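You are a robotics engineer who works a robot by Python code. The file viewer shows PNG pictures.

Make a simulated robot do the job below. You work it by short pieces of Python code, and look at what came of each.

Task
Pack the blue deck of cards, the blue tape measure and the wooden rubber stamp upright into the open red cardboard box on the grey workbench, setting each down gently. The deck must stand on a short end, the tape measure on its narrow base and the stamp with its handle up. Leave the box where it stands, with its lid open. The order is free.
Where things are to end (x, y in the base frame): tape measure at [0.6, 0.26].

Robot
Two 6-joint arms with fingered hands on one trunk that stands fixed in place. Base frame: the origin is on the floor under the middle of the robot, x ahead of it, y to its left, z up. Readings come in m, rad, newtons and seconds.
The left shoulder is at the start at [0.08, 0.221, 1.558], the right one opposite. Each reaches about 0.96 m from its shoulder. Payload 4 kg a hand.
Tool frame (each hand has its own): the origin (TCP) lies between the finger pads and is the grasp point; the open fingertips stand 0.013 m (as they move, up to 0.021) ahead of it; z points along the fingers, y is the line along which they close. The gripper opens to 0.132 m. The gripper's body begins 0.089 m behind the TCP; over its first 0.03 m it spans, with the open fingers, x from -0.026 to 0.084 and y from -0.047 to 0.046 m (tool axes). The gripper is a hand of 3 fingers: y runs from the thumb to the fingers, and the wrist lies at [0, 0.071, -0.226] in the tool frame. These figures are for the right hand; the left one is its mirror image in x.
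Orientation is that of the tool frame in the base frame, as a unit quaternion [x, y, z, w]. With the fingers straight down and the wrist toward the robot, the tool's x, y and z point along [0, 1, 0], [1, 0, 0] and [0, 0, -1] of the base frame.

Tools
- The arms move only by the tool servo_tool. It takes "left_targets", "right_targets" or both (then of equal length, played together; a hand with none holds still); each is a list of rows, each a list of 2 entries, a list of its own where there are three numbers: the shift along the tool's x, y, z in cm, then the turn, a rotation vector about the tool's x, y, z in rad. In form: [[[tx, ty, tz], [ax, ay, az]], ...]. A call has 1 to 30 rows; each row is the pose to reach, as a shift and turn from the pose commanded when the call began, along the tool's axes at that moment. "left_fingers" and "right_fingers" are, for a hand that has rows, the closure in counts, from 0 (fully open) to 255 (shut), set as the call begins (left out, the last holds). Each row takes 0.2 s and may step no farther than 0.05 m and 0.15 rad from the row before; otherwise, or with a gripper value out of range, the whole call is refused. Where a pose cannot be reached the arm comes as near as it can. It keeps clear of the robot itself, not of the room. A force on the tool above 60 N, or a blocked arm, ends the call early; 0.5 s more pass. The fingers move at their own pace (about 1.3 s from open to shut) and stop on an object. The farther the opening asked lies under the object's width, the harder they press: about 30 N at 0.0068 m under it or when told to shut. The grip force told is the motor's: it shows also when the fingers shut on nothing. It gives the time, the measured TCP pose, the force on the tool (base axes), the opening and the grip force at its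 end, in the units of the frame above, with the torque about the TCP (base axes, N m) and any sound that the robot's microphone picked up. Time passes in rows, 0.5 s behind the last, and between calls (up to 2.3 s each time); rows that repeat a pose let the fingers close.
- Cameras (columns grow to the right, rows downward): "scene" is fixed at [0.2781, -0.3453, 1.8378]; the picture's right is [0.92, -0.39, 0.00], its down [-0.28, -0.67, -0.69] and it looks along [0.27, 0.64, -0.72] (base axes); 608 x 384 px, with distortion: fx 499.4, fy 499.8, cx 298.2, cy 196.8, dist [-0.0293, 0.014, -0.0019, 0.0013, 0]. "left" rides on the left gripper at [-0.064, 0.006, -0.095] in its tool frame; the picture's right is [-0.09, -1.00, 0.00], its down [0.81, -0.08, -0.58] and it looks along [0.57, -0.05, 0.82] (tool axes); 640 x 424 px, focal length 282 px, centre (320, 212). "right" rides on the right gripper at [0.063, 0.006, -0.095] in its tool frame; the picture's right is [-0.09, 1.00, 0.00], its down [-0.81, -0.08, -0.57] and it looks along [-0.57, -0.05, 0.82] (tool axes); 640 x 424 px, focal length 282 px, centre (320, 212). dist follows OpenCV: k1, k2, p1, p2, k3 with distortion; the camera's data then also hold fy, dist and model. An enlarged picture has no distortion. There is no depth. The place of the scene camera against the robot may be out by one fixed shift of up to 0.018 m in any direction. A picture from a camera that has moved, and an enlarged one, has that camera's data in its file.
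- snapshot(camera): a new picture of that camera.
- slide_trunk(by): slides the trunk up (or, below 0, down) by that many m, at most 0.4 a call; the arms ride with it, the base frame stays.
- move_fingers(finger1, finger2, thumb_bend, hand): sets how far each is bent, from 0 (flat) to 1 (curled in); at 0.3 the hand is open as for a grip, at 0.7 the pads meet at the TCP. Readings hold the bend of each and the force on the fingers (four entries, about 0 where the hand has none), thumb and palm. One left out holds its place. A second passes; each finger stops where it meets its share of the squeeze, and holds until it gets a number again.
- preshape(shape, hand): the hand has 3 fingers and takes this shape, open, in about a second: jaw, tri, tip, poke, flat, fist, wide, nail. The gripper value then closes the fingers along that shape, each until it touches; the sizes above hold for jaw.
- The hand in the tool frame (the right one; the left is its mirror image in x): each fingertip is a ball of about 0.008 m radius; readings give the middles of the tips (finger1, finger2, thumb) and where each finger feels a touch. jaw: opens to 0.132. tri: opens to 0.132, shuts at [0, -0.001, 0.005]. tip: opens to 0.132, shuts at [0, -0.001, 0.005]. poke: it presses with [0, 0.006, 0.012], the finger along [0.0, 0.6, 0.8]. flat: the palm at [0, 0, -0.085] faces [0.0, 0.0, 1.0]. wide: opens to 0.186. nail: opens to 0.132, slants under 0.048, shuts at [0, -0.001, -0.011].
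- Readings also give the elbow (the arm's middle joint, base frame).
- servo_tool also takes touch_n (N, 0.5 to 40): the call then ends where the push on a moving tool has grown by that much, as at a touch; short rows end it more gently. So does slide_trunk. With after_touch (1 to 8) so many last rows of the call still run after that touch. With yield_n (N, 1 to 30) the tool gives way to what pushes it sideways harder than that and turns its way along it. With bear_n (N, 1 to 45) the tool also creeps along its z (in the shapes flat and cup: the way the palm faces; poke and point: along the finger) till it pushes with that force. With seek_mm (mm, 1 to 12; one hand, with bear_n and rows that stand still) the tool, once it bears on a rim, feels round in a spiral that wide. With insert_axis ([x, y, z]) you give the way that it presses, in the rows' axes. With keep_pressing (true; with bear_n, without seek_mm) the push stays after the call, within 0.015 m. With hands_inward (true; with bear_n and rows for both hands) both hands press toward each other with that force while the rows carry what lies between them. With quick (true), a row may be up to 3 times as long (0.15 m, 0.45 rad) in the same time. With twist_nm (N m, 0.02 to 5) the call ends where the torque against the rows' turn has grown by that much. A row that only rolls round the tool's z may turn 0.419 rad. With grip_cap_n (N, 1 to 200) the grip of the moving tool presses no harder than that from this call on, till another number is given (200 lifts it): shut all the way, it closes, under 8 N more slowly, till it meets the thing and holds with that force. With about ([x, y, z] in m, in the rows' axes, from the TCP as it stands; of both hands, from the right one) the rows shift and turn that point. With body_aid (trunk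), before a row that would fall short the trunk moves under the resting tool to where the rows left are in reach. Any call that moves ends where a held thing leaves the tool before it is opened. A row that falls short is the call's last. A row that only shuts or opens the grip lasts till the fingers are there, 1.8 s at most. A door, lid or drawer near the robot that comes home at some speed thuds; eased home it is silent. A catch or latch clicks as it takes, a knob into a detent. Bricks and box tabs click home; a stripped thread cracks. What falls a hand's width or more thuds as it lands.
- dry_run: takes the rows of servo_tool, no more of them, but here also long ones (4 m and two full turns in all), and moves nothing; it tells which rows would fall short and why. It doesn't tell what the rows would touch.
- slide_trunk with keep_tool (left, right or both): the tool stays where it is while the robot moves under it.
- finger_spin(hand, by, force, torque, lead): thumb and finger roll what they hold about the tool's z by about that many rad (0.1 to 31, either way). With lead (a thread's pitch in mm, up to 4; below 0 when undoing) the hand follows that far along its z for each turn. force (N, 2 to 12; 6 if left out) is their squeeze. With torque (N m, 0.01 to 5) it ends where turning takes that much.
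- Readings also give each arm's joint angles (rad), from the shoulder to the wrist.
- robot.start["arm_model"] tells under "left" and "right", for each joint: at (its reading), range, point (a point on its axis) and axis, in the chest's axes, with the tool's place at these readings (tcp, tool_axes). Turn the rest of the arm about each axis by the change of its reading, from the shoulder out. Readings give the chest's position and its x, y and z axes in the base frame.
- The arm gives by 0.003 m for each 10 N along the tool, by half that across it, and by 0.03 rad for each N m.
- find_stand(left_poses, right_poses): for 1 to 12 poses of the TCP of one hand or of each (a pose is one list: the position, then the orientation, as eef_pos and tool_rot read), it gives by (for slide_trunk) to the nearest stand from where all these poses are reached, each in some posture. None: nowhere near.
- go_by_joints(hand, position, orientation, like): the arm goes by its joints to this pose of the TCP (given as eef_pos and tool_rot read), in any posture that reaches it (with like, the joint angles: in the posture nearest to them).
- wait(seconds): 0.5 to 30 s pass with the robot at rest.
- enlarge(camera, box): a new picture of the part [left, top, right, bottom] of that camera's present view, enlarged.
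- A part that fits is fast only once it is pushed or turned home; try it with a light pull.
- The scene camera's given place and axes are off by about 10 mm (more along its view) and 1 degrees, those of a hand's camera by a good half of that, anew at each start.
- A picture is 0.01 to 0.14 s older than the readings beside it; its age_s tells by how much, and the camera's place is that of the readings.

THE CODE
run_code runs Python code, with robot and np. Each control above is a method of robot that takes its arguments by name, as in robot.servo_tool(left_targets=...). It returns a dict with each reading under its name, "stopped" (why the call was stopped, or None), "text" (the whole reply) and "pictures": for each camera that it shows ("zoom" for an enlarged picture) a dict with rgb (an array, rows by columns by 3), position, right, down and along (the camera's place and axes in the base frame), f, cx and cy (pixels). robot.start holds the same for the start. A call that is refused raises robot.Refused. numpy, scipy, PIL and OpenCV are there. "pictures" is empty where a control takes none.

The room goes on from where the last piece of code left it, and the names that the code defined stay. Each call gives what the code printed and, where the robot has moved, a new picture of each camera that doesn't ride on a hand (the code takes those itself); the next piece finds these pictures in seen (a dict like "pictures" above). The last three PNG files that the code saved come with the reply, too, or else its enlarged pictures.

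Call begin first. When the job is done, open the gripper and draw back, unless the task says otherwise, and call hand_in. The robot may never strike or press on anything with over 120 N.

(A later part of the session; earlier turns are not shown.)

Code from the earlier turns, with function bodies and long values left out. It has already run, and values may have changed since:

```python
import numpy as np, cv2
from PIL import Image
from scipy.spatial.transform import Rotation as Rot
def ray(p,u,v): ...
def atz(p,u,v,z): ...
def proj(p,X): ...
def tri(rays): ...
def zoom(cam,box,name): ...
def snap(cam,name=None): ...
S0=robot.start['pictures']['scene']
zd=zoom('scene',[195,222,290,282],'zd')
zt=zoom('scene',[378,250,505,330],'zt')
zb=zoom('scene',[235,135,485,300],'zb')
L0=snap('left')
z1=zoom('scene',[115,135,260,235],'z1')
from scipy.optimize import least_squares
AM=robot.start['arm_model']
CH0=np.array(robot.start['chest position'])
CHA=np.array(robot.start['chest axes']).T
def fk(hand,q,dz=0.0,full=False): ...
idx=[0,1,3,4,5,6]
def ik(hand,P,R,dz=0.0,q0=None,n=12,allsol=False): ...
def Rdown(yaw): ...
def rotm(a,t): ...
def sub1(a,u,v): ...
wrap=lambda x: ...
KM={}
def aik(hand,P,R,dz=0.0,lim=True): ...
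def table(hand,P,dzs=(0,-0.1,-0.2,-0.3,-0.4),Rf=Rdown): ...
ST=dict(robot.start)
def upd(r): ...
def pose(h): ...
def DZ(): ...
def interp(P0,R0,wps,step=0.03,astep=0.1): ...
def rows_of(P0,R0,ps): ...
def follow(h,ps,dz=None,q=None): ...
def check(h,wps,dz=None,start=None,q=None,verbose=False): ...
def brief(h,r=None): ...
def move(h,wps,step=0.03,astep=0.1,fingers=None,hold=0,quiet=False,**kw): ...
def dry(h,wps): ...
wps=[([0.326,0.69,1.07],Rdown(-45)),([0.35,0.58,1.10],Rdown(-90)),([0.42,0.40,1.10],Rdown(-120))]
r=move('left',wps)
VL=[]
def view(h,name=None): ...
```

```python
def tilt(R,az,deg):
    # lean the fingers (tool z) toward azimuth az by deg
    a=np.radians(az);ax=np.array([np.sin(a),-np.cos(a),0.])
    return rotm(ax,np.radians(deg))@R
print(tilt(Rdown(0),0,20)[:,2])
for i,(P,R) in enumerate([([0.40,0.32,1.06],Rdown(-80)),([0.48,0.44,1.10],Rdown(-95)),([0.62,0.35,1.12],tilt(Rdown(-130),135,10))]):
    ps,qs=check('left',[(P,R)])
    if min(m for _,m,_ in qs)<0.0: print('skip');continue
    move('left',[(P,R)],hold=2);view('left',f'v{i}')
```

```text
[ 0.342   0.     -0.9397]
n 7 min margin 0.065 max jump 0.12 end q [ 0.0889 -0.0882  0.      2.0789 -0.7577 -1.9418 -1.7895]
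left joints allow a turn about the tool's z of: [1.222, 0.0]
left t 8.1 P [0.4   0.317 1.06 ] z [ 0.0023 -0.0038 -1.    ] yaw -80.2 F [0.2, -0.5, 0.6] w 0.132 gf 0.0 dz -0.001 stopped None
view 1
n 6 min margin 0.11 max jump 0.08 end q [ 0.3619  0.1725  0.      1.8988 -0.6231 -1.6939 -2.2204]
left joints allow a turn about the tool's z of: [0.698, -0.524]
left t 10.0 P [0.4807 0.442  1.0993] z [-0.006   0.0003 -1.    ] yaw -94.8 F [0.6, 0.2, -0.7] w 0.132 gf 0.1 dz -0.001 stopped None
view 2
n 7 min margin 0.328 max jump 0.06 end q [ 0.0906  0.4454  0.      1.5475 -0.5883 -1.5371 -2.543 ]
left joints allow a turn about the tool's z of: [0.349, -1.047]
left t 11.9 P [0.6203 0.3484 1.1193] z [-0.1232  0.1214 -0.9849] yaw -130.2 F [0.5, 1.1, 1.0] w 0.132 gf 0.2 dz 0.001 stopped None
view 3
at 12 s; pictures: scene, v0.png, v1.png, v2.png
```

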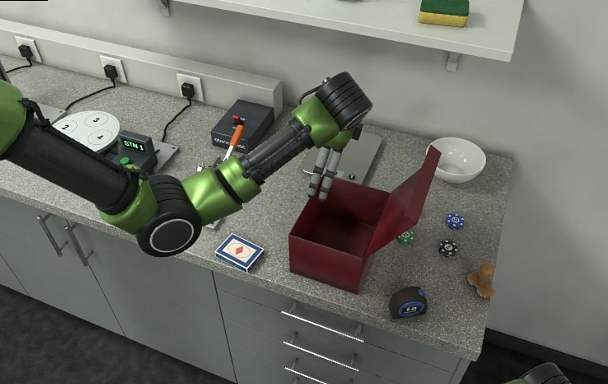

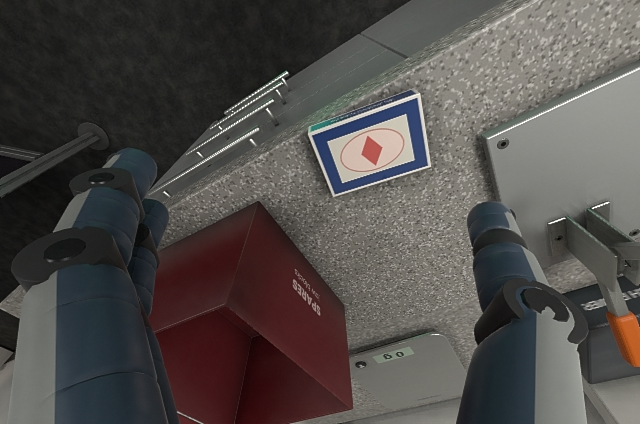

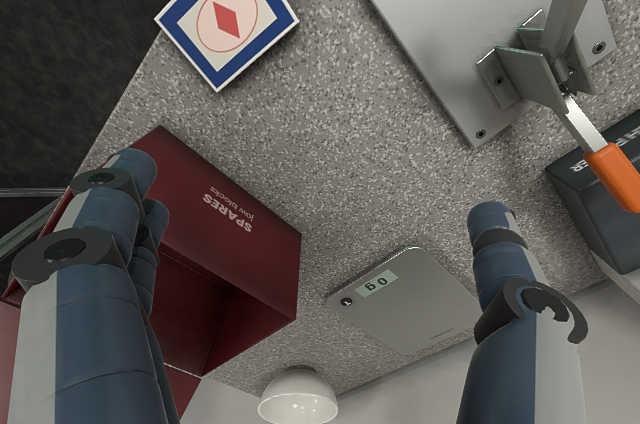

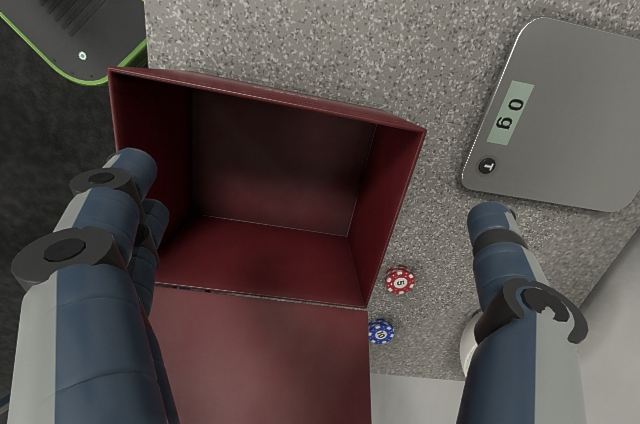

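```python
L0['P']=np.array(robot.start['left_eef_pos']);L0['R']=Rot.from_quat(robot.start['left_tool_rot']).as_matrix();L0['hand']='left'
CAL={'left':np.zeros(6),'right':np.zeros(6),'scene':np.zeros(6)}
def cam(p,cal=None):
    cal=cal or CAL;h=p.get('hand','scene');c=cal[h]
    M=np.c_[p['right'],p['down'],p['along']];U,_,V=np.linalg.svd(M);M=U@V
    q=dict(p);q['position']=np.array(p['position'])+(M@c[:3]);M2=M@Rot.from_rotvec(c[3:]).as_matrix()
    q['right'],q['down'],q['along']=M2.T;return q
def projN(p,X):
    X=np.atleast_2d(X)-p['position'];z=X@p['along'];x=X@p['right']/z;y=X@p['down']/z
    if p.get('dist') is not None:
        k1,k2,p1,p2,k3=p['dist'];r2=x*x+y*y;s=1+k1*r2+k2*r2*r2
        x,y=x*s+2*p1*x*y+p2*(r2+2*x*x), y*s+p1*(r2+2*y*y)+2*p2*x*y
    uv=np.c_[p['cx']+p['f']*x,p['cy']+p.get('fy',p['f'])*y];uv[z<=0.01]=-1e4;return uv
X0,Y0,RES,NX,NY=0.1,-0.1,0.001,1000,1000
def ortho(p,z):
    gx,gy=np.meshgrid(X0+np.arange(NX)*RES,Y0+np.arange(NY)*RES)
    uv=projN(p,np.c_[gx.ravel(),gy.ravel(),np.full(gx.size,z)]).astype(np.float32)
    g=cv2.cvtColor(p['rgb'],cv2.COLOR_RGB2GRAY)
    return cv2.remap(g,uv[:,0].reshape(NY,NX),uv[:,1].reshape(NY,NX),cv2.INTER_LINEAR)
def match(pa,pb,z,S=22,Wd=16,thr=0.62):
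    ca,cb=cam(pa),cam(pb);A=ortho(ca,z);B=ortho(cb,z);out=[]
    hp=lambda I:cv2.GaussianBlur(I.astype(np.float32),(0,0),0.8)-cv2.GaussianBlur(I.astype(np.float32),(0,0),4)
    Ah,Bh=hp(A),hp(B)
    for j in range(S+Wd,NY-S-Wd,24):
        for i in range(S+Wd,NX-S-Wd,24):
            a=A[j-Wd:j+Wd+1,i-Wd:i+Wd+1]
            if a.min()<45 or B[j,i]<45 or Ah[j-Wd:j+Wd+1,i-Wd:i+Wd+1].std()<4 or cv2.blur(a,(9,9)).std()>7: continue
            m=cv2.matchTemplate(Bh[j-Wd-S:j+Wd+S+1,i-Wd-S:i+Wd+S+1],Ah[j-Wd:j+Wd+1,i-Wd:i+Wd+1],cv2.TM_CCOEFF_NORMED)
            _,mx,_,(u,v)=cv2.minMaxLoc(m)
            if mx<thr or u in(0,2*S) or v in(0,2*S): continue
            du=0.5*(m[v,u-1]-m[v,u+1])/(m[v,u-1]-2*mx+m[v,u+1]);dv=0.5*(m[v-1,u]-m[v+1,u])/(m[v-1,u]-2*mx+m[v+1,u])
            Xa=[X0+i*RES,Y0+j*RES,z];Xb=[X0+(i+u+du-S)*RES,Y0+(j+v+dv-S)*RES,z]
            out.append((projN(ca,Xa)[0],projN(cb,Xb)[0]))
    return np.array(out)
views=[L0]+VL
MT={}
for a in range(len(views)):
    for b in range(a+1,len(views)):
        m=match(views[a],views[b],0.88);print(a,b,len(m))
        if len(m)>3: MT[a,b]=m
def atzN(p,uv,z):
    d=p['along']+np.outer((uv[:,0]-p['cx'])/p['f'],p['right'])+np.outer((uv[:,1]-p['cy'])/p.get('fy',p['f']),p['down'])
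    return p['position']+d*((z-p['position'][2])/d[:,2])[:,None]
def res(x):
    cal=dict(CAL);cal['left']=x[:6];o=[]
    for (a,b),m in MT.items():
        o.append(((atzN(cam(views[a],cal),m[:,0],x[6])-atzN(cam(views[b],cal),m[:,1],x[6]))[:,:2]).ravel()*1000/np.sqrt(max(1,len(m)/15)))
    return np.r_[np.concatenate(o),x[:3]/0.004,x[3:6]/0.008]
x0=np.r_[np.zeros(6),0.88]
s=least_squares(res,x0,loss='soft_l1',x_scale=0.01);print(s.x,np.median(np.abs(res(x0))),np.median(np.abs(s.fun)))
cal=dict(CAL);cal['left']=s.x[:6]
for (a,b),m in MT.items():
    d=(atzN(cam(views[a],cal),m[:,0],s.x[6])-atzN(cam(views[b],cal),m[:,1],s.x[6]))[:,:2]*1000;print(a,b,np.median(d,0),d.std(0))
```

```text
0 1 0
0 2 0
0 3 1
0 4 0
1 2 72
1 3 117
1 4 0
2 3 84
2 4 0
3 4 59
[-0.0008 -0.0049  0.0032 -0.0062  0.0031  0.0051  0.9062] 3.0457648045771424 0.05612900434562121
1 2 [-0.0423 -0.0495] [0.1191 0.4482]
1 3 [-0.0217  0.1253] [1.8559 0.8188]
2 3 [-0.003   0.0273] [3.5444 0.2503]
3 4 [-0.1856 -0.0435] [0.3523 0.1944]
at 12 s; pictures: none, as the robot has not moved
```

```python
CAL['left']=s.x[:6].copy();ZB=s.x[6]
MT={}
for a in range(len(views)):
    for b in range(a+1,len(views)):
        m=match(views[a],views[b],ZB,S=8)
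        if len(m)>3: MT[a,b]=m
s=least_squares(res,np.r_[CAL['left'],ZB],loss='soft_l1',x_scale=0.01,f_scale=0.5);print(s.x,np.median(np.abs(s.fun)))
print('sd',np.sqrt(np.diag(np.linalg.inv(s.jac.T@s.jac))))
CAL['left']=s.x[:6].copy();ZB=s.x[6]
for (a,b),m in MT.items():
    d=(atzN(cam(views[a]),m[:,0],ZB)-atzN(cam(views[b]),m[:,1],ZB))[:,:2]*1000;print(a,b,len(m),np.median(d,0),d.std(0))
sw=lambda X:np.array([(X[0]+X[1])/2**.5,(X[0]-X[1])/2**.5,X[2]])
def T(name,*obs):
    X,e=tri([ray(cam(VL[i]),u,v) for i,u,v in obs]);print(name,X,'sw',sw(X),np.round(np.array(e)*1000,1));return X
D1=T('deck a',(0,273,47),(1,420,93));D2=T('deck b',(0,341,89),(1,431,166),(2,299,21));D3=T('deck c',(0,294,170),(1,333,196),(2,217,92));D4=T('deck d',(0,235,140),(1,308,135),(2,154,19))
B1=T('box top FL',(0,233,292),(1,226,306),(3,109,68));B2=T('box top BL',(0,430,337),(1,353,408),(2,296,319),(3,426,129));B3=T('box top BR',(0,362,399),(2,201,377),(3,366,307))
T('box bot FL',(0,258,209),(1,259,201),(2,161,125));T('box bot BL',(0,399,250),(1,344,306),(2,301,234));T('floor BR',(0,354,320),(1,252,337),(2,233,287),(3,347,236))
T('screw',(0,385,17),(1,502,144));T('screw2',(0,552,97),(2,481,133))
```

```text
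[-0.0012 -0.0055  0.0043 -0.0063  0.0043  0.0053  0.9052] 0.0767687334558555
sd [0.0005 0.0011 0.0019 0.0007 0.0011 0.0009 0.0018]
1 2 54 [-0.0963 -0.0791] [0.1172 0.4496]
1 3 93 [-0.0567  0.1904] [0.2828 0.4321]
1 4 26 [-0.0351 -0.0474] [0.2514 0.2259]
2 3 63 [-0.0107 -0.0243] [0.154  0.1272]
2 4 24 [-0.1191 -0.036 ] [0.2681 0.3534]
3 4 66 [-0.0802 -0.0953] [0.3143 0.19  ]
deck a [0.3658 0.3843 0.9266] sw [ 0.5304 -0.0131  0.9266] [0.1 0.1]
deck b [0.4192 0.4226 0.9228] sw [ 0.5952 -0.0024  0.9228] [0.5 0.2 0.4]
deck c [0.4715 0.3483 0.9228] sw [0.5797 0.0872 0.9228] [0.9 0.5 0.6]
deck d [0.4186 0.3117 0.9251] sw [0.5164 0.0756 0.9251] [0.6 0.2 0.4]
box top FL [0.5066 0.28   1.0317] sw [0.5562 0.1602 1.0317] [1.5 0.9 0.9]
box top BL [0.6472 0.4172 1.0307] sw [0.7527 0.1627 1.0307] [2.1 1.2 0.9 0.1]
box top BR [0.7556 0.3052 1.0315] sw [0.7501 0.3185 1.0315] [0.4 0.5 0.1]
box bot FL [0.5062 0.2804 0.9069] sw [0.5562 0.1597 0.9069] [1.5 0.6 1.1]
box bot BL [0.6448 0.4163 0.9089] sw [0.7503 0.1616 0.9089] [0.3 0.3 0.2]
floor BR [0.755  0.3065 0.909 ] sw [0.7505 0.3171 0.909 ] [7.1 2.2 6.8 2.9]
screw [0.3857 0.4739 0.9185] sw [ 0.6078 -0.0624  0.9185] [0.7 0.7]
screw2 [0.5102 0.5991 0.9149] sw [ 0.7844 -0.0628  0.9149] [0.2 0.2]
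at 12 s; pictures: none, as the robot has not moved
```

```python
def bw(s_,w_,z): return np.array([(s_+w_)/2**.5,(s_-w_)/2**.5,z])
ZB=0.9055
pts=[(zd,(125,190),np.r_[D1[:2],0.924]),(zd,(238,71),np.r_[D2[:2],0.924]),(zd,(442,173),np.r_[D3[:2],0.924]),(zd,(335,296),np.r_[D4[:2],0.924]),
 (zb,(138,232),B1),(zb,(218,92),B2),(zb,(374,134),B3),(zb,(141,317),np.r_[B1[:2],ZB]),(zb,(310,284),bw(0.555,0.317,1.031)),(zb,(299,369),bw(0.555,0.317,ZB)),
 (z1,(255,291),[0.3857,0.4739,0.916]),(z1,(526,160),[0.5102,0.5991,0.916])]
pts=pts[:-2]+[(z1,(399,337),[0.3857,0.4739,0.916]),(z1,(526,160),[0.5102,0.5991,0.916])]
def scam(p,c):
    q=dict(p);Rr=Rot.from_rotvec(c[3:]).as_matrix();q['position']=p['position']+c[:3]
    for k in['right','down','along']: q[k]=Rr@p[k]
    return q
def rs(c):
    o=[]
    for p,uv,X in pts:
        oo,d=ray(scam(p,c),*uv);o.append(np.cross(np.array(X)-oo,d)*1000)
    return np.r_[np.concatenate(o),c[:3]/0.015,c[3:]/0.017]
s2=least_squares(rs,np.zeros(6),x_scale=0.01);SC=s2.x;print(SC,np.linalg.norm(s2.fun[:-6].reshape(-1,3),axis=1))
sc=lambda p:scam(p,SC)
print('tape',[atz(sc(zt),*uv,ZB) for uv in [(75,328),(222,305)]])
print('stamp',[atz(sc(zt),*uv,ZB+0.02) for uv in [(420,121),(475,99),(560,201),(503,226)]])
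for z in [0.95,0.96,0.97]: print('ball',atz(sc(zt),518,101,z))
for z in [1.14,1.16,1.18]: print('lid',z,[sw(atz(sc(zb),*uv,z)) for uv in [(437,203),(492,41),(407,184),(467,22)]])
print('bench corners',[sw(atz(sc(S0),*uv,ZB)) for uv in [(513,158),(477,352),(0,188),(285,108)]])
print('chips',[sw(atz(sc(zb),*uv,ZB+0.008)) for uv in [(409,235),(524,199),(508,262)]])
```

```text
[-0.0068  0.0128 -0.0289  0.0143 -0.002  -0.0005] [0.1334 1.1446 0.6485 0.3392 1.0888 1.4553 1.71   0.2826 1.7762 1.1417 2.3432 0.071 ]
tape [array([0.6567, 0.0871, 0.9055]), array([0.7211, 0.072 , 0.9055])]
stamp [array([0.8457, 0.1087, 0.9255]), array([0.876 , 0.109 , 0.9255]), array([0.8763, 0.0493, 0.9255]), array([0.8452, 0.0486, 0.9255])]
ball [0.8761 0.0884 0.95  ]
ball [0.869  0.0835 0.96  ]
ball [0.862  0.0786 0.97  ]
lid 1.14 [array([0.5843, 0.3993, 1.14  ]), array([0.7915, 0.4021, 1.14  ]), array([0.5951, 0.3732, 1.14  ]), array([0.8094, 0.3762, 1.14  ])]
lid 1.16 [array([0.5655, 0.4001, 1.16  ]), array([0.7666, 0.4028, 1.16  ]), array([0.5761, 0.3748, 1.16  ]), array([0.7839, 0.3778, 1.16  ])]
lid 1.18 [array([0.5468, 0.401 , 1.18  ]), array([0.7416, 0.4036, 1.18  ]), array([0.557 , 0.3764, 1.18  ]), array([0.7585, 0.3793, 1.18  ])]
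bench corners [array([1.1354, 0.5812, 0.9055]), array([0.5145, 0.5725, 0.9055]), array([ 0.5152, -0.646 ,  0.9055]), array([ 1.1164, -0.0919,  0.9055])]
chips [array([0.7439, 0.3734, 0.9135]), array([0.8358, 0.472 , 0.9135]), array([0.7463, 0.4717, 0.9135])]
at 12 s; pictures: none, as the robot has not moved
```

```python
zh=zoom('scene',[230,60,460,205],'zh')
P,R=pose('left')
im=zh['rgb'].copy()
for X,c in [(P,(255,0,0)),(P+R@[0,0.071,-0.226],(255,255,0)),(P+R@[0,0.025,-0.172],(0,255,255)),(P+R@[0,0,-0.089],(255,0,255)),(P+R@[0,0,-0.138],(255,0,255)),(P+R@[-0.064,0.006,-0.095],(0,255,0))]:
    u=proj(sc(zh),X);cv2.circle(im,tuple(np.round(u).astype(int).tolist()),3,c,-1)
print(zh['f'],np.linalg.norm(P+R@[0,0.071,-0.226]-zh['position']))
Image.fromarray(im).resize((1216,768)).save('zh.png')
```

```text
1317.4 0.8524005955181178
at 12 s; pictures: zh.png
```

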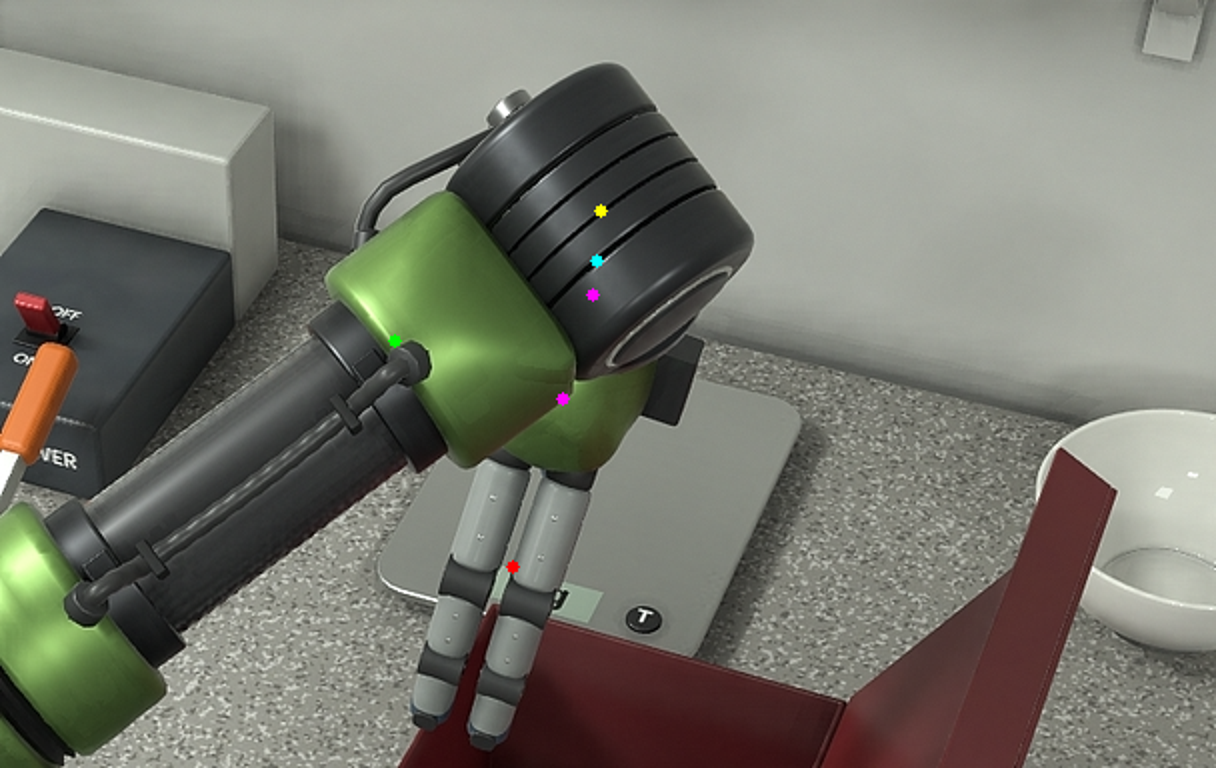

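```python
wps=[([0.47,0.42,1.10],Rdown(-135))];check('left',wps);move('left',wps)
def fingers(h,c,n=2,**kw):
    r=upd(robot.servo_tool(**{h+'_targets':[[[0,0,0],[0,0,0]]]*n,h+'_fingers':c},**kw));return r
def side(p,h,x=-0.006):
    P,R=pose(h);c=cam(p)
    gy,gz=np.meshgrid(np.arange(-0.08,0.08,0.0004),np.arange(-0.09,0.03,0.0004))
    X=P+np.c_[np.full(gy.size,x),gy.ravel(),gz.ravel()]@R.T;uv=projN(c,X).astype(np.float32)
    im=cv2.remap(p['rgb'],uv[:,0].reshape(gy.shape),uv[:,1].reshape(gy.shape),cv2.INTER_LINEAR)
    for k in range(0,400,50): im[:,k]=(255,255,0)
    for k in range(25,300,50): im[k]=(255,255,0)
    return im
ims=[]
for c in [80,130,170,220]:
    fingers('left',c,4);print(c,ST['left_gripper_width'],ST['left_fingertips'],ST['left_bend'])
    p=snap('left');p['hand']='left';ims.append(side(p,'left'))
Image.fromarray(np.vstack([np.hstack(ims[:2]),np.hstack(ims[2:])])).save('side.png')
```

```text
n 6 min margin 0.182 max jump 0.1 end q [ 0.4145  0.047   0.      2.0501 -0.2375 -1.4373 -2.8198]
left joints allow a turn about the tool's z of: [0.175, -1.222]
left t 13.6 P [0.4698 0.4219 1.0999] z [ 0.01   -0.002  -0.9999] yaw -134.8 F [0.1, 0.6, 0.0] w 0.132 gf 0.1 dz -0.001 stopped None
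80 0.0903 [[-0.0124, 0.0529, 0.0055], [0.0119, 0.0529, 0.0055], [-0.0006, -0.0544, 0.0034]] [0.43, 0.43, 0.43]
130 0.0649 [[-0.012, 0.0398, 0.0048], [0.0115, 0.0401, 0.0049], [-0.0001, -0.0415, 0.0038]] [0.5, 0.5, 0.5]
170 0.0436 [[-0.0117, 0.0293, 0.0051], [0.0124, 0.0294, 0.0049], [-0.0004, -0.0315, 0.004]] [0.57, 0.57, 0.56]
220 0.0169 [[-0.0124, 0.0177, 0.0054], [0.012, 0.017, 0.0049], [0.0, -0.0182, 0.0042]] [0.65, 0.65, 0.65]
at 20 s; pictures: scene, left.png, side.png
```

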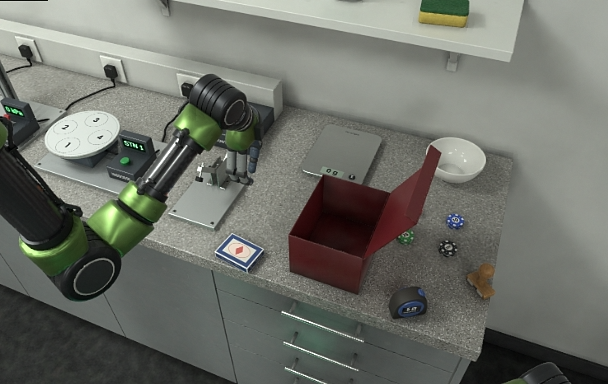

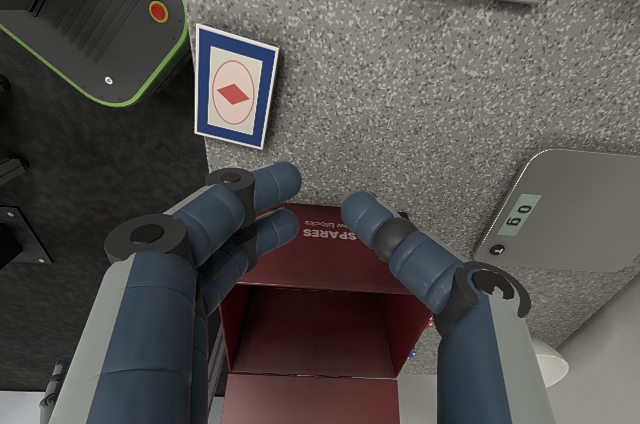

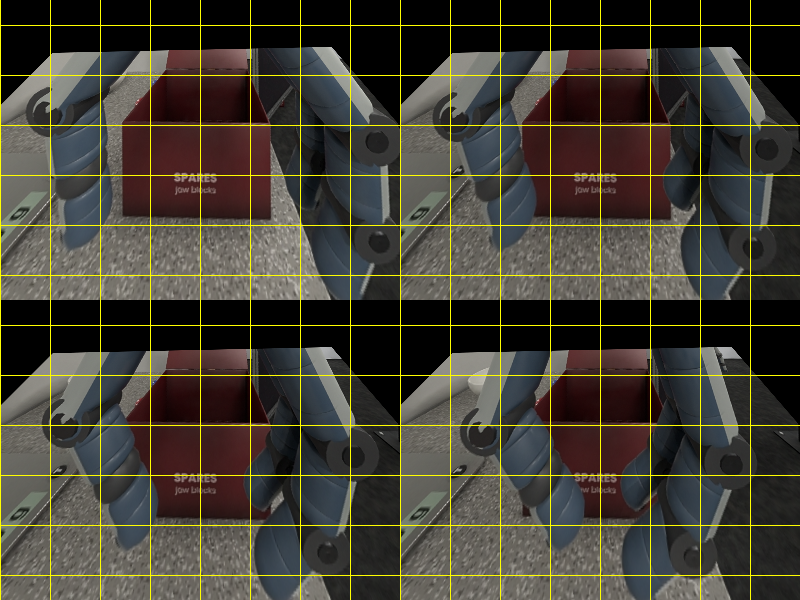

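```python
LP=([0.42,0.48,1.36],tilt(Rdown(-125),40,40))
check('left',[LP]);dry('left',[LP])
wr=[([0.58,-0.21,0.96],Rdown(-50)),([0.58,-0.19,1.05],Rdown(-100)),([0.58,-0.17,1.28],tilt(Rdown(-125),10,15))]
check('right',wr,verbose=True);dry('right',wr)
for P,R in [([0.72,0.0,1.08],tilt(Rdown(-115),60,15)),([0.82,0.02,1.08],tilt(Rdown(-135),25,25)),([0.80,-0.03,1.08],tilt(Rdown(-180),25,25))]:
    for dz in [-0.1,-0.2,-0.25,-0.3]: print(P,dz,aik('right',np.array(P),R,dz))
```

```text
n 10 min margin -0.109 max jump 0.08 end q [ 0.5349  0.0782  0.      2.6743 -0.333  -1.3916 -2.8448]
left hand would fall short: row 1 (row 1: joint 3 at its end (1 is at the shoulder); short by 0.068 m and 0.175 rad; no clear posture reaches the last pose from here; it does with the tool turned by [-0.436, -0.017, -0.297] rad about the base axes; with body_aid the robot looks for a place from which the rows are in reach)
left fingertips at the last pose, as now bent (base frame): [[0.406, 0.476, 1.345], [0.424, 0.461, 1.349], [0.429, 0.491, 1.37]]
[ 0.5982 -0.2193  0.9446] [ 0.0083  0.6779  0.      0.6499  0.0613 -2.0232  0.0964] -0.02 0.1
[ 0.5959 -0.2182  0.9465] [ 0.018   0.6562  0.      0.6951  0.1245 -2.0386  0.1931] -0.03 0.1
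[ 0.5937 -0.217   0.9485] [ 0.0277  0.6333  0.      0.7418  0.1879 -2.0487  0.2919] -0.04 0.1
[ 0.5914 -0.2158  0.9504] [ 0.0372  0.6094  0.      0.7896  0.2506 -2.0532  0.3923] -0.05 0.1
[ 0.5891 -0.2147  0.9523] [ 0.0465  0.5846  0.      0.8383  0.3118 -2.052   0.4936] -0.04 0.1
[ 0.5868 -0.2135  0.9542] [ 0.0555  0.5592  0.      0.8874  0.3707 -2.0451  0.5949] -0.04 0.1
[ 0.5846 -0.2123  0.9562] [ 0.064   0.5332  0.      0.9368  0.4264 -2.0323  0.6957] -0.03 0.1
[ 0.5823 -0.2112  0.9581] [ 0.072   0.5066  0.      0.9862  0.4782 -2.0141  0.7954] -0.01 0.1
[ 0.58 -0.21  0.96] [ 0.0795  0.4797  0.      1.0355  0.5256 -1.9907  0.8933] 0.02 0.1
[ 0.58   -0.2078  0.97  ] [ 0.0838  0.4564  0.      1.1022  0.5734 -1.9792  1.0043] 0.03 0.11
[ 0.58   -0.2056  0.98  ] [ 0.0873  0.4341  0.      1.1663  0.6152 -1.9616  1.1139] 0.05 0.11
[ 0.58   -0.2033  0.99  ] [ 0.0898  0.413   0.      1.2282  0.6505 -1.9386  1.2217] 0.07 0.11
[ 0.58   -0.2011  1.    ] [ 0.0912  0.3928  0.      1.2881  0.6786 -1.9111  1.3276] 0.1 0.11
[ 0.58   -0.1989  1.01  ] [ 0.0915  0.3737  0.      1.346   0.6994 -1.8801  1.4317] 0.13 0.1
[ 0.58   -0.1967  1.02  ] [ 0.0906  0.3557  0.      1.402   0.7126 -1.8463  1.5342] 0.16 0.1
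[ 0.58   -0.1944  1.03  ] [ 0.0883  0.3388  0.      1.4562  0.7181 -1.8106  1.6352] 0.2 0.1
[ 0.58   -0.1922  1.04  ] [ 0.0847  0.3231  0.      1.5084  0.7159 -1.774   1.7353] 0.23 0.1
[ 0.58 -0.19  1.05] [ 0.0795  0.3087  0.      1.5588  0.7061 -1.7371  1.8348] 0.27 0.1
[ 0.58   -0.1875  1.0788] [ 0.08    0.2974  0.      1.6566  0.716  -1.7441  1.9155] 0.26 0.1
[ 0.58   -0.185   1.1075] [ 0.0793  0.2924  0.      1.7464  0.7209 -1.7487  1.9955] 0.26 0.09
[ 0.58   -0.1825  1.1362] [ 0.0771  0.2934  0.      1.8289  0.7207 -1.7521  2.0749] 0.26 0.08
[ 0.58  -0.18   1.165] [ 0.0735  0.3004  0.      1.9049  0.7151 -1.7554  2.1538] 0.25 0.08
[ 0.58   -0.1775  1.1938] [ 0.0683  0.3134  0.      1.9746  0.7039 -1.7595  2.232 ] 0.25 0.08
[ 0.58   -0.175   1.2225] [ 0.0614  0.3325  0.      2.0384  0.6872 -1.7655  2.3093] 0.24 0.08
[ 0.58   -0.1725  1.2512] [ 0.0527  0.3577  0.      2.0962  0.6648 -1.7742  2.3853] 0.23 0.08
[ 0.58 -0.17  1.28] [ 0.042   0.3893  0.      2.1479  0.6367 -1.7862  2.4592] 0.22 0.07
n 26 min margin -0.046 max jump 0.11 end q [ 0.042   0.3893  0.      2.1479  0.6367 -1.7862  2.4592]
right hand would fall short: row 1, 2 (row 1: joint 5 at its end (1 is at the shoulder); short by 0.029 m and 0.838 rad; another posture of the arm reaches the last pose; with body_aid the robot looks for a place from which the rows are in reach)
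right fingertips at the last pose, as now bent (base frame): [[0.548, -0.238, 1.265], [0.529, -0.224, 1.26], [0.62, -0.11, 1.291]]
[0.72, 0.0, 1.08] -0.1 [(array([-0.1842,  0.6609,  0.    ,  1.2977, -2.3994,  1.3336, -0.8976]), np.float64(0.4629755623989773)), (array([-0.1842,  0.6609,  0.    ,  1.2977,  0.7423, -1.3334,  2.244 ]), np.float64(0.6737526279524282))]
[0.72, 0.0, 1.08] -0.2 [(array([-0.1842,  0.7711,  0.    ,  1.4068, -2.4224,  1.4972, -0.7496]), np.float64(0.439932890500641)), (array([-0.1842,  0.7711,  0.    ,  1.4068,  0.7192, -1.497 ,  2.3919]), np.float64(0.510153244603345))]
[0.72, 0.0, 1.08] -0.25 [(array([-0.1842,  0.8446,  0.    ,  1.4289, -2.4248,  1.5692, -0.6867]), np.float64(0.4375559638708926)), (array([-0.1842,  0.8446,  0.    ,  1.4289,  0.7169, -1.569 ,  2.4549]), np.float64(0.4380982864262617))]
[0.72, 0.0, 1.08] -0.3 [(array([-0.1842,  0.9285,  0.    ,  1.4304, -2.4231,  1.6335, -0.6305]), np.float64(0.3736089273551242)), (array([-0.1842,  0.9285,  0.    ,  1.4304,  0.7186, -1.6333,  2.511 ]), np.float64(0.3738055964535629))]
[0.82, 0.02, 1.08] -0.1 [(array([-0.2467,  0.7602,  0.    ,  1.0486, -2.5907,  0.8126, -0.7635]), np.float64(0.27166538921852146)), (array([-0.2467,  0.7602,  0.    ,  1.0486,  0.551 , -0.8124,  2.378 ]), np.float64(0.623981896741661))]
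[0.82, 0.02, 1.08] -0.2 [(array([-0.2467,  0.8406,  0.    ,  1.1969, -2.677 ,  1.0128, -0.6232]), np.float64(0.1852998793468541)), (array([-0.2467,  0.8406,  0.    ,  1.1969,  0.4646, -1.0126,  2.5184]), np.float64(0.48361725818857515))]
[0.82, 0.02, 1.08] -0.25 [(array([-0.2467,  0.9026,  0.    ,  1.232 , -2.7011,  1.1002, -0.5744]), np.float64(0.1612839415338767)), (array([-0.2467,  0.9026,  0.    ,  1.232 ,  0.4406, -1.1   ,  2.5671]), np.float64(0.4348529894118265))]
[0.82, 0.02, 1.08] -0.3 [(array([-0.2467,  0.9764,  0.    ,  1.2441, -2.7177,  1.1783, -0.5348]), np.float64(0.14468787326520438)), (array([-0.2467,  0.9764,  0.    ,  1.2441,  0.424 , -1.1781,  2.6068]), np.float64(0.39521850925603186))]
[0.8, -0.03, 1.08] -0.1 [(array([-0.2635,  0.6339,  0.    ,  1.2785, -0.1669, -0.8168, -2.7645]), np.float64(0.2374871480169376))]
[0.8, -0.03, 1.08] -0.2 [(array([-0.2635,  0.7331,  0.    ,  1.4071, -0.1408, -1.042 , -2.808 ]), np.float64(0.19401320783477516))]
[0.8, -0.03, 1.08] -0.25 [(array([-0.2635,  0.8022,  0.    ,  1.4383, -0.1336, -1.1413, -2.8234]), np.float64(0.17855651794742977))]
[0.8, -0.03, 1.08] -0.3 [(array([-0.2635,  0.8821,  0.    ,  1.4489, -0.1288, -1.2311, -2.8362]), np.float64(0.16578013842967643))]
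at 20 s; pictures: scene
```

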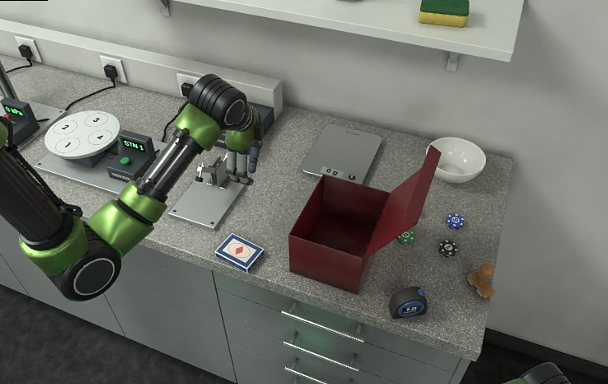

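```python
def go(h,wps,mm=0.02,**kw):
    ps,qs=check(h,wps)
    if min(m for _,m,_ in qs[1:] or qs)<mm or max(j for *_,j in qs)>0.45: raise RuntimeError('path not ok')
    return move(h,wps,**kw)
LP=([0.49,0.52,1.33],tilt(Rdown(-122),40,18))
go('left',[LP],fingers=0)
wr=[([0.60,-0.22,0.945],tilt(Rdown(0),0,8)),([0.60,-0.21,0.96],tilt(Rdown(-50),0,12)),([0.60,-0.19,1.05],tilt(Rdown(-100),0,12)),([0.62,-0.15,1.30],tilt(Rdown(-120),20,15))]
go('right',wr)
r=upd(robot.slide_trunk(by=-0.2));print(r['text'])
```

```text
n 9 min margin 0.142 max jump 0.06 end q [ 0.5498  0.4327  0.      2.254  -0.3266 -1.7135 -2.8598]
left joints allow a turn about the tool's z of: [0.175, -0.873]
left t 22.8 P [0.489  0.5195 1.332 ] z [ 0.2308  0.2008 -0.9521] yaw -121.4 F [0.1, 0.1, 1.0] w 0.1305 gf 0.1 dz 0.001 stopped None
n 29 min margin -0.015 max jump 0.15 end q [ 0.0216  0.5136  0.      1.9933  0.6991 -1.7818  2.4258]
Traceback (most recent call last):
  File "code17", line 9, in <module>
    go('right',wr)
    ~~^^^^^^^^^^^^
  File "code17", line 4, in go
    if min(m for _,m,_ in qs[1:] or qs)<mm or max(j for *_,j in qs)>0.45: raise RuntimeError('path not ok')
                                                                          ^^^^^^^^^^^^^^^^^^^^^^^^^^^^^^^^^
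RuntimeError: path not ok
at 23 s; pictures: scene
```

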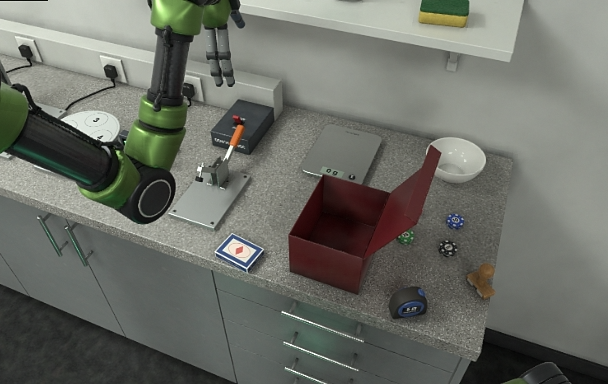

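```python
wr=[([0.55,-0.22,0.92],tilt(Rdown(0),0,3)),([0.56,-0.21,0.93],tilt(Rdown(-50),0,8)),([0.60,-0.19,1.05],tilt(Rdown(-100),0,12)),([0.62,-0.15,1.30],tilt(Rdown(-120),20,15))]
ps,qs=check('right',wr);print([round(m,2) for _,m,_ in qs])
go('right',wr,mm=0.0)
r=upd(robot.slide_trunk(by=-0.2));print(r['text'])
```

```text
n 29 min margin -0.063 max jump 0.19 end q [ 0.0216  0.5136  0.      1.9933  0.6991 -1.7818  2.4258]
[np.float64(-0.05), np.float64(-0.06), np.float64(-0.06), np.float64(-0.05), np.float64(-0.04), np.float64(-0.02), np.float64(-0.0), np.float64(0.02), np.float64(0.06), np.float64(0.09), np.float64(0.13), np.float64(0.14), np.float64(0.16), np.float64(0.19), np.float64(0.22), np.float64(0.26), np.float64(0.3), np.float64(0.34), np.float64(0.38), np.float64(0.43), np.float64(0.4), np.float64(0.38), np.float64(0.36), np.float64(0.33), np.float64(0.31), np.float64(0.29), np.float64(0.27), np.float64(0.25), np.float64(0.23)]
n 29 min margin -0.063 max jump 0.19 end q [ 0.0216  0.5136  0.      1.9933  0.6991 -1.7818  2.4258]
Traceback (most recent call last):
  File "code18", line 4, in <module>
    go('right',wr,mm=0.0)
    ~~^^^^^^^^^^^^^^^^^^^
  File "code17", line 4, in go
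    if min(m for _,m,_ in qs[1:] or qs)<mm or max(j for *_,j in qs)>0.45: raise RuntimeError('path not ok')
                                                                          ^^^^^^^^^^^^^^^^^^^^^^^^^^^^^^^^^
RuntimeError: path not ok
at 23 s; pictures: none, as the robot has not moved
```

```python
wr=[([0.63,-0.22,0.945],tilt(Rdown(0),0,14)),([0.63,-0.21,0.96],tilt(Rdown(-50),0,16)),([0.61,-0.19,1.05],tilt(Rdown(-100),0,14)),([0.62,-0.15,1.30],tilt(Rdown(-120),20,15))]
ps,qs=check('right',wr);print([float(round(m,2)) for _,m,_ in qs])
go('right',wr,mm=0.0)
r=upd(robot.slide_trunk(by=-0.2));print(r['text'])
```

```text
n 30 min margin 0.023 max jump 0.1 end q [ 0.0216  0.5136  0.      1.9933  0.6991 -1.7818  2.4258]
[0.02, 0.06, 0.1, 0.1, 0.1, 0.1, 0.11, 0.13, 0.14, 0.17, 0.19, 0.23, 0.23, 0.25, 0.27, 0.29, 0.32, 0.35, 0.38, 0.42, 0.46, 0.43, 0.4, 0.38, 0.35, 0.33, 0.3, 0.28, 0.25, 0.23]
n 30 min margin 0.023 max jump 0.1 end q [ 0.0216  0.5136  0.      1.9933  0.6991 -1.7818  2.4258]
right joints allow a turn about the tool's z of: [0.698, -0.349]
right t 30.2 P [ 0.6203 -0.1525  1.3013] z [ 0.2428  0.0954 -0.9654] yaw -118.8 F [-0.3, 0.2, 0.2] w 0.132 gf 0.0 dz 0.001 stopped None
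time: 33.1
left_eef_pos: [0.4899, 0.5188, 1.1331]
left_tool_rot: [0.949, -0.274, 0.084, -0.13]
left_force: [0.1, -0.5, 0.5]
left_torque: [0.01, 0.0, 0.03]
left_gripper_width: 0.1305
left_finger_force: 0.1
left_shape: jaw
left_bend: [0.3, 0.3, 0.3]
left_finger forces: [0.1, 0.0, 0.1, 0.1, 0.0, 0.1]
left_fingertips: [[-0.0115, 0.0746, 0.0048], [0.0117, 0.0736, 0.0049], [0.0002, -0.0753, 0.0042]]
left_joint angles: [0.548, 0.435, 0.0, 2.265, -0.33, -1.724, -2.869]
left_elbow: [0.2449, 0.3203, 1.0352]
right_eef_pos: [0.6193, -0.1522, 1.1012]
right_tool_rot: [0.958, -0.255, 0.106, -0.078]
right_force: [0.4, -0.5, -0.1]
right_torque: [-0.02, 0.02, -0.03]
right_gripper_width: 0.132
right_finger_force: 0.0
right_shape: jaw
right_bend: [0.3, 0.3, 0.3]
right_finger forces: [0.0, 0.0, 0.0, 0.1, 0.1, 0.0]
right_fingertips: [[0.0122, 0.0739, 0.005], [-0.0123, 0.0736, 0.0043], [0.0003, -0.075, 0.0038]]
right_joint angles: [0.03, 0.51, 0.0, 2.005, 0.712, -1.787, 2.428]
right_elbow: [0.2992, -0.2271, 1.0531]
trunk travel left (down, up): [-0.611, 0.229]
chest position: [0.0047, 0.0006, 1.3613]
chest axes: [[1.0, 0.0, -0.0032], [0.0, 1.0, -0.0008], [0.0032, 0.0008, 1.0]]
at 33 s; pictures: scene
```

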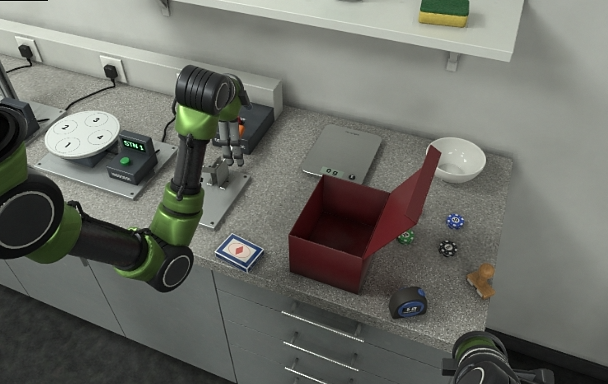

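```python
BX=dict(s0=0.556,s1=0.752,w0=0.160,w1=0.318,zt=1.031)
def rects():
    b=BX;o=[]
    R_=lambda n,a,u,v:o.append((n,np.array(a,float),np.array(u,float),np.array(v,float)))
    L=b['s1']-b['s0'];W=b['w1']-b['w0'];H=b['zt']-ZB
    R_('front',(b['s0'],b['w0'],ZB),(0,W,0),(0,0,H));R_('back',(b['s1'],b['w0'],ZB),(0,W,0),(0,0,H))
    R_('leftw',(b['s0'],b['w0'],ZB),(L,0,0),(0,0,H));R_('rightw',(b['s0'],b['w1'],ZB),(L,0,0),(0,0,H))
    R_('lid',(b['s0'],b['w1'],b['zt']),(L,0,0),(0,0.083,0.139));R_('flap',(b['s0'],0.401,1.17),(L,0,0),(0,-0.027,0.016))
    R_('bench',(0.515,-1.0,ZB),(0.62,0,0),(0,1.575,0));R_('bfront',(0.515,-1.0,ZB),(0,0,-0.9),(0,1.575,0))
    R_('shelf',(0.93,-1.0,1.26),(0.3,0,0),(0,1.55,0))
    return o
def spheres(h,P,R,q,dz,op):
    m=1 if h=='right' else -1;S=[]
    kn=0.041+0.17*op;tp=op/2+0.0085
    for x,sg in [(0.012,1),(-0.012,1),(0,-1)]:
        a=np.array([x,sg*tp,0.005]);b=np.array([x,sg*max(kn,tp-0.012),-0.044]);c=np.array([x,sg*0.033,-0.089])
        for t in [0,.25,.5,.75]: S.append(('fing',a+(b-a)*t,0.008+0.004*t));S.append(('prox',b+(c-b)*t,0.012))
    for z in [-0.1,-0.125]:
        for y in [-0.022,0,0.022]: S.append(('body',np.array([0,y,z]),0.032))
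    for x in [0.04,0.064]:
        for y in [-0.008,0.02]: S.append(('cam',np.array([m*x,y,-0.105]),0.024))
    S.append(('flange',np.array([0,0.012,-0.155]),0.045));S.append(('flange',np.array([0,0.04,-0.19]),0.045));S.append(('wrist',np.array([0,0.071,-0.226]),0.06))
    S=[(n,P+R@c,r) for n,c,r in S]
    if q is not None:
        pts=fk(h,q,dz,True)[2]
        for t in np.linspace(0.15,1,8): S.append(('fore',pts[5]+(pts[3]-pts[5])*t,0.05 if t<0.7 else 0.07))
    return S
def clear(h,P,R,q=None,dz=0,op=0.132,skip=()):
    S=spheres(h,np.array(P,float),R,q,dz,op);C=np.array([sw(c) for _,c,_ in S]);r=np.array([x for *_,x in S]);out=[]
    for n,a,u,v in rects():
        if n in skip: continue
        d=C-a;tu=np.clip(d@u/(u@u),0,1);tv=np.clip(d@v/(v@v),0,1);e=np.linalg.norm(d-np.outer(tu,u)-np.outer(tv,v),axis=1)-r
        i=e.argmin();out.append((float(round(e[i],4)),n,S[i][0]))
    return sorted(out)
def pclear(h,wps,op=None,dz=None,start=None,q=None,skip=()):
    dz=DZ() if dz is None else dz;op=ST[h+'_gripper_width'] if op is None else op
    ps,qs=check(h,wps,dz,start,q);best={}
    for (P,R),(q_,_,_) in zip(ps,qs):
        for e,n,pn in clear(h,P,R,q_,dz,op,skip):
            if n not in best or e<best[n][0]: best[n]=(e,n,pn)
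    b=sorted(best.values());print(b[:4]);return b[0][0]
for i,(P,R) in enumerate([([0.73,-0.03,1.07],tilt(Rdown(-128),70,15)),([0.84,0.02,1.08],tilt(Rdown(-138),35,25)),([0.90,0.04,1.08],tilt(Rdown(-110),20,30))]):
    if pclear('right',[(P,R)])<0.03: print('skip');continue
    go('right',[(P,R)],hold=2);view('right',f'v{i}')
```

```text
n 6 min margin 0.279 max jump 0.12 end q [-0.1397  0.757   0.      1.3935  0.6548 -1.4324  2.5631]
[(0.1262, 'flap', 'body'), (0.1262, 'lid', 'body'), (0.1582, 'bench', 'fing'), (0.1582, 'bfront', 'fing')]
n 6 min margin 0.279 max jump 0.12 end q [-0.1397  0.757   0.      1.3935  0.6548 -1.4324  2.5631]
right joints allow a turn about the tool's z of: [0.349, -1.222]
right t 34.9 P [ 0.7297 -0.032   1.0696] z [ 0.0872  0.2407 -0.9667] yaw -128.6 F [0.8, -0.9, 0.9] w 0.132 gf 0.0 dz -0.197 stopped None
view 4
n 5 min margin 0.446 max jump 0.11 end q [-0.2214  0.9066  0.      1.0527  0.5365 -0.9473  2.5348]
[(0.1265, 'flap', 'body'), (0.1265, 'lid', 'body'), (0.1301, 'bench', 'fing'), (0.1309, 'bfront', 'fing')]
n 5 min margin 0.446 max jump 0.11 end q [-0.2214  0.9066  0.      1.0527  0.5365 -0.9473  2.5348]
right joints allow a turn about the tool's z of: [0.349, -1.222]
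right t 36.6 P [0.8389 0.0223 1.0789] z [ 0.3426  0.2411 -0.908 ] yaw -137.3 F [-0.5, 0.0, 0.4] w 0.132 gf 0.0 dz -0.197 stopped None
view 5
n 6 min margin 0.255 max jump 0.27 end q [-0.2235  1.2808  0.      0.2894  0.9051 -0.8316  1.6118]
[(0.1284, 'flap', 'flange'), (0.1284, 'lid', 'flange'), (0.129, 'bench', 'fing'), (0.1341, 'bfront', 'fing')]
n 6 min margin 0.255 max jump 0.27 end q [-0.2235  1.2808  0.      0.2894  0.9051 -0.8316  1.6118]
right joints allow a turn about the tool's z of: [0.698, 0.0]
right t 38.5 P [0.9044 0.0407 1.0795] z [ 0.4752  0.169  -0.8635] yaw -106.0 F [-0.7, -0.3, 0.1] w 0.132 gf 0.0 dz -0.199 stopped None
view 6
at 39 s; pictures: scene, v0.png, v1.png, v2.png
```

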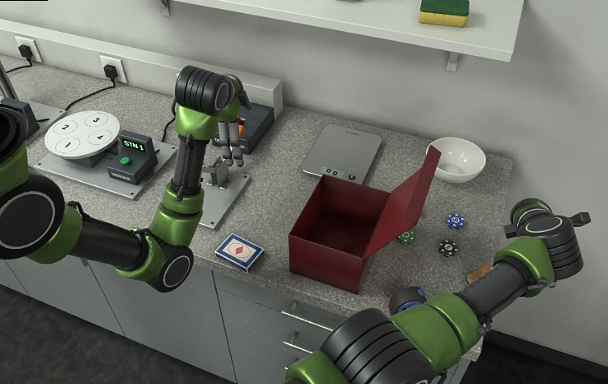

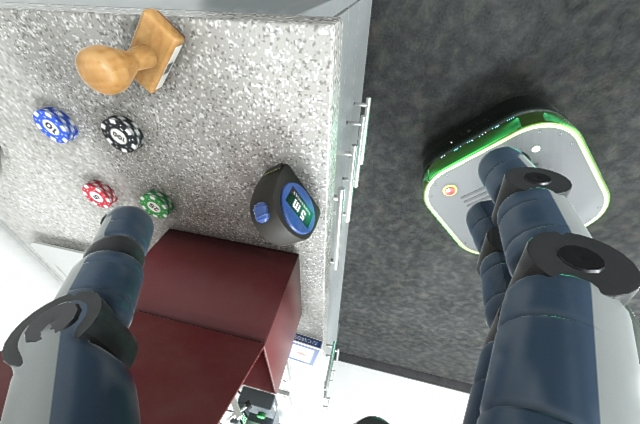

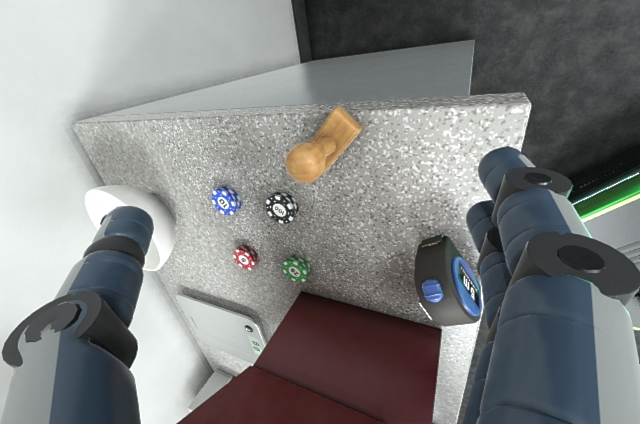

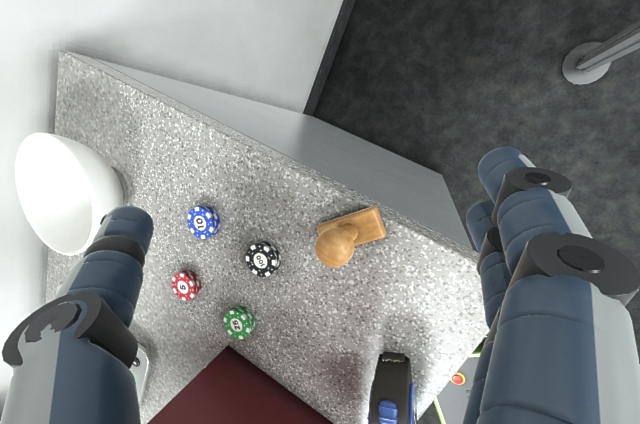

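```python
for i,(P,R) in enumerate([([0.81,0.07,1.06],tilt(Rdown(-120),30,20)),([0.75,0.05,1.05],tilt(Rdown(-100),75,15))]):
    if pclear('right',[(P,R)])<0.03: print('skip');continue
    go('right',[(P,R)],hold=2);view('right',f'v{i}')
vr=[v for v in VL if v['hand']=='right']
for it,S_ in enumerate([16,6]):
    MR={}
    for a in range(len(vr)):
        for b in range(a+1,len(vr)):
            m=match(vr[a],vr[b],ZB,S=S_,Wd=12)
            if len(m)>3: MR[a,b]=m
    def resr(x):
        cal=dict(CAL);cal['right']=x[:6];o=[]
        for (a,b),m in MR.items():
            o.append(((atzN(cam(vr[a],cal),m[:,0],x[6])-atzN(cam(vr[b],cal),m[:,1],x[6]))[:,:2]).ravel()*1000/np.sqrt(max(1,len(m)/15)))
        return np.r_[np.concatenate(o),x[:3]/0.004,x[3:6]/0.008,(x[6]-ZB)/0.002]
    s=least_squares(resr,np.r_[CAL['right'],ZB],loss='soft_l1',x_scale=0.01,f_scale=0.5);print(s.x,np.median(np.abs(s.fun)));CAL['right']=s.x[:6].copy()
print('sd',np.sqrt(np.diag(np.linalg.inv(s.jac.T@s.jac))))
for (a,b),m in MR.items():
    d=(atzN(cam(vr[a]),m[:,0],s.x[6])-atzN(cam(vr[b]),m[:,1],s.x[6]))[:,:2]*1000;print(a,b,len(m),np.median(d,0),d.std(0))
```

```text
n 4 min margin 0.544 max jump 0.28 end q [-0.2971  0.9382  0.      0.9864  0.5865 -1.0854  2.2801]
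[(0.0713, 'flap', 'flange'), (0.0713, 'lid', 'flange'), (0.1177, 'bench', 'fing'), (0.1233, 'bfront', 'fing')]
n 4 min margin 0.544 max jump 0.28 end q [-0.2971  0.9382  0.      0.9864  0.5865 -1.0854  2.2801]
right joints allow a turn about the tool's z of: [0.524, -0.873]
right t 40.0 P [0.8046 0.0703 1.0617] z [ 0.3005  0.1677 -0.9389] yaw -118.7 F [0.5, 0.8, 0.4] w 0.132 gf 0.1 dz -0.199 stopped None
view 7
n 5 min margin 0.552 max jump 0.07 end q [-0.2252  0.9369  0.      0.985   0.8527 -1.4555  2.0715]
[(0.0643, 'flap', 'body'), (0.0643, 'lid', 'body'), (0.1127, 'bench', 'fing'), (0.1127, 'bfront', 'fing')]
n 5 min margin 0.552 max jump 0.07 end q [-0.2252  0.9369  0.      0.985   0.8527 -1.4555  2.0715]
right joints allow a turn about the tool's z of: [0.873, -0.698]
right t 41.5 P [0.7533 0.0483 1.0507] z [ 0.066   0.255  -0.9647] yaw -99.8 F [-0.2, -0.2, 0.1] w 0.132 gf 0.0 dz -0.199 stopped None
view 8
[ 0.0032  0.002  -0.0016  0.0017  0.009   0.0028  0.9223] 0.2823399012933633
[ 0.0035  0.0029 -0.0021  0.0025  0.0078  0.0033  0.9212] 0.28871920721326
sd [0.0007 0.0009 0.0007 0.0014 0.0017 0.0009 0.0016]
0 1 49 [0.013  1.1044] [0.6604 0.3148]
0 4 6 [-7.8481 -8.9207] [2.6412 2.3806]
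1 2 109 [ 0.6366 -0.1927] [0.8133 1.0339]
1 3 112 [1.5047 0.5358] [0.8199 0.9329]
1 4 48 [-0.3917  0.2128] [0.936  0.4226]
2 3 82 [0.9746 0.7164] [1.2931 0.6934]
2 4 16 [0.6453 0.1602] [0.8803 0.383 ]
3 4 54 [-1.1255 -0.3431] [0.3003 0.4741]
at 42 s; pictures: scene, v0.png, v1.png
```

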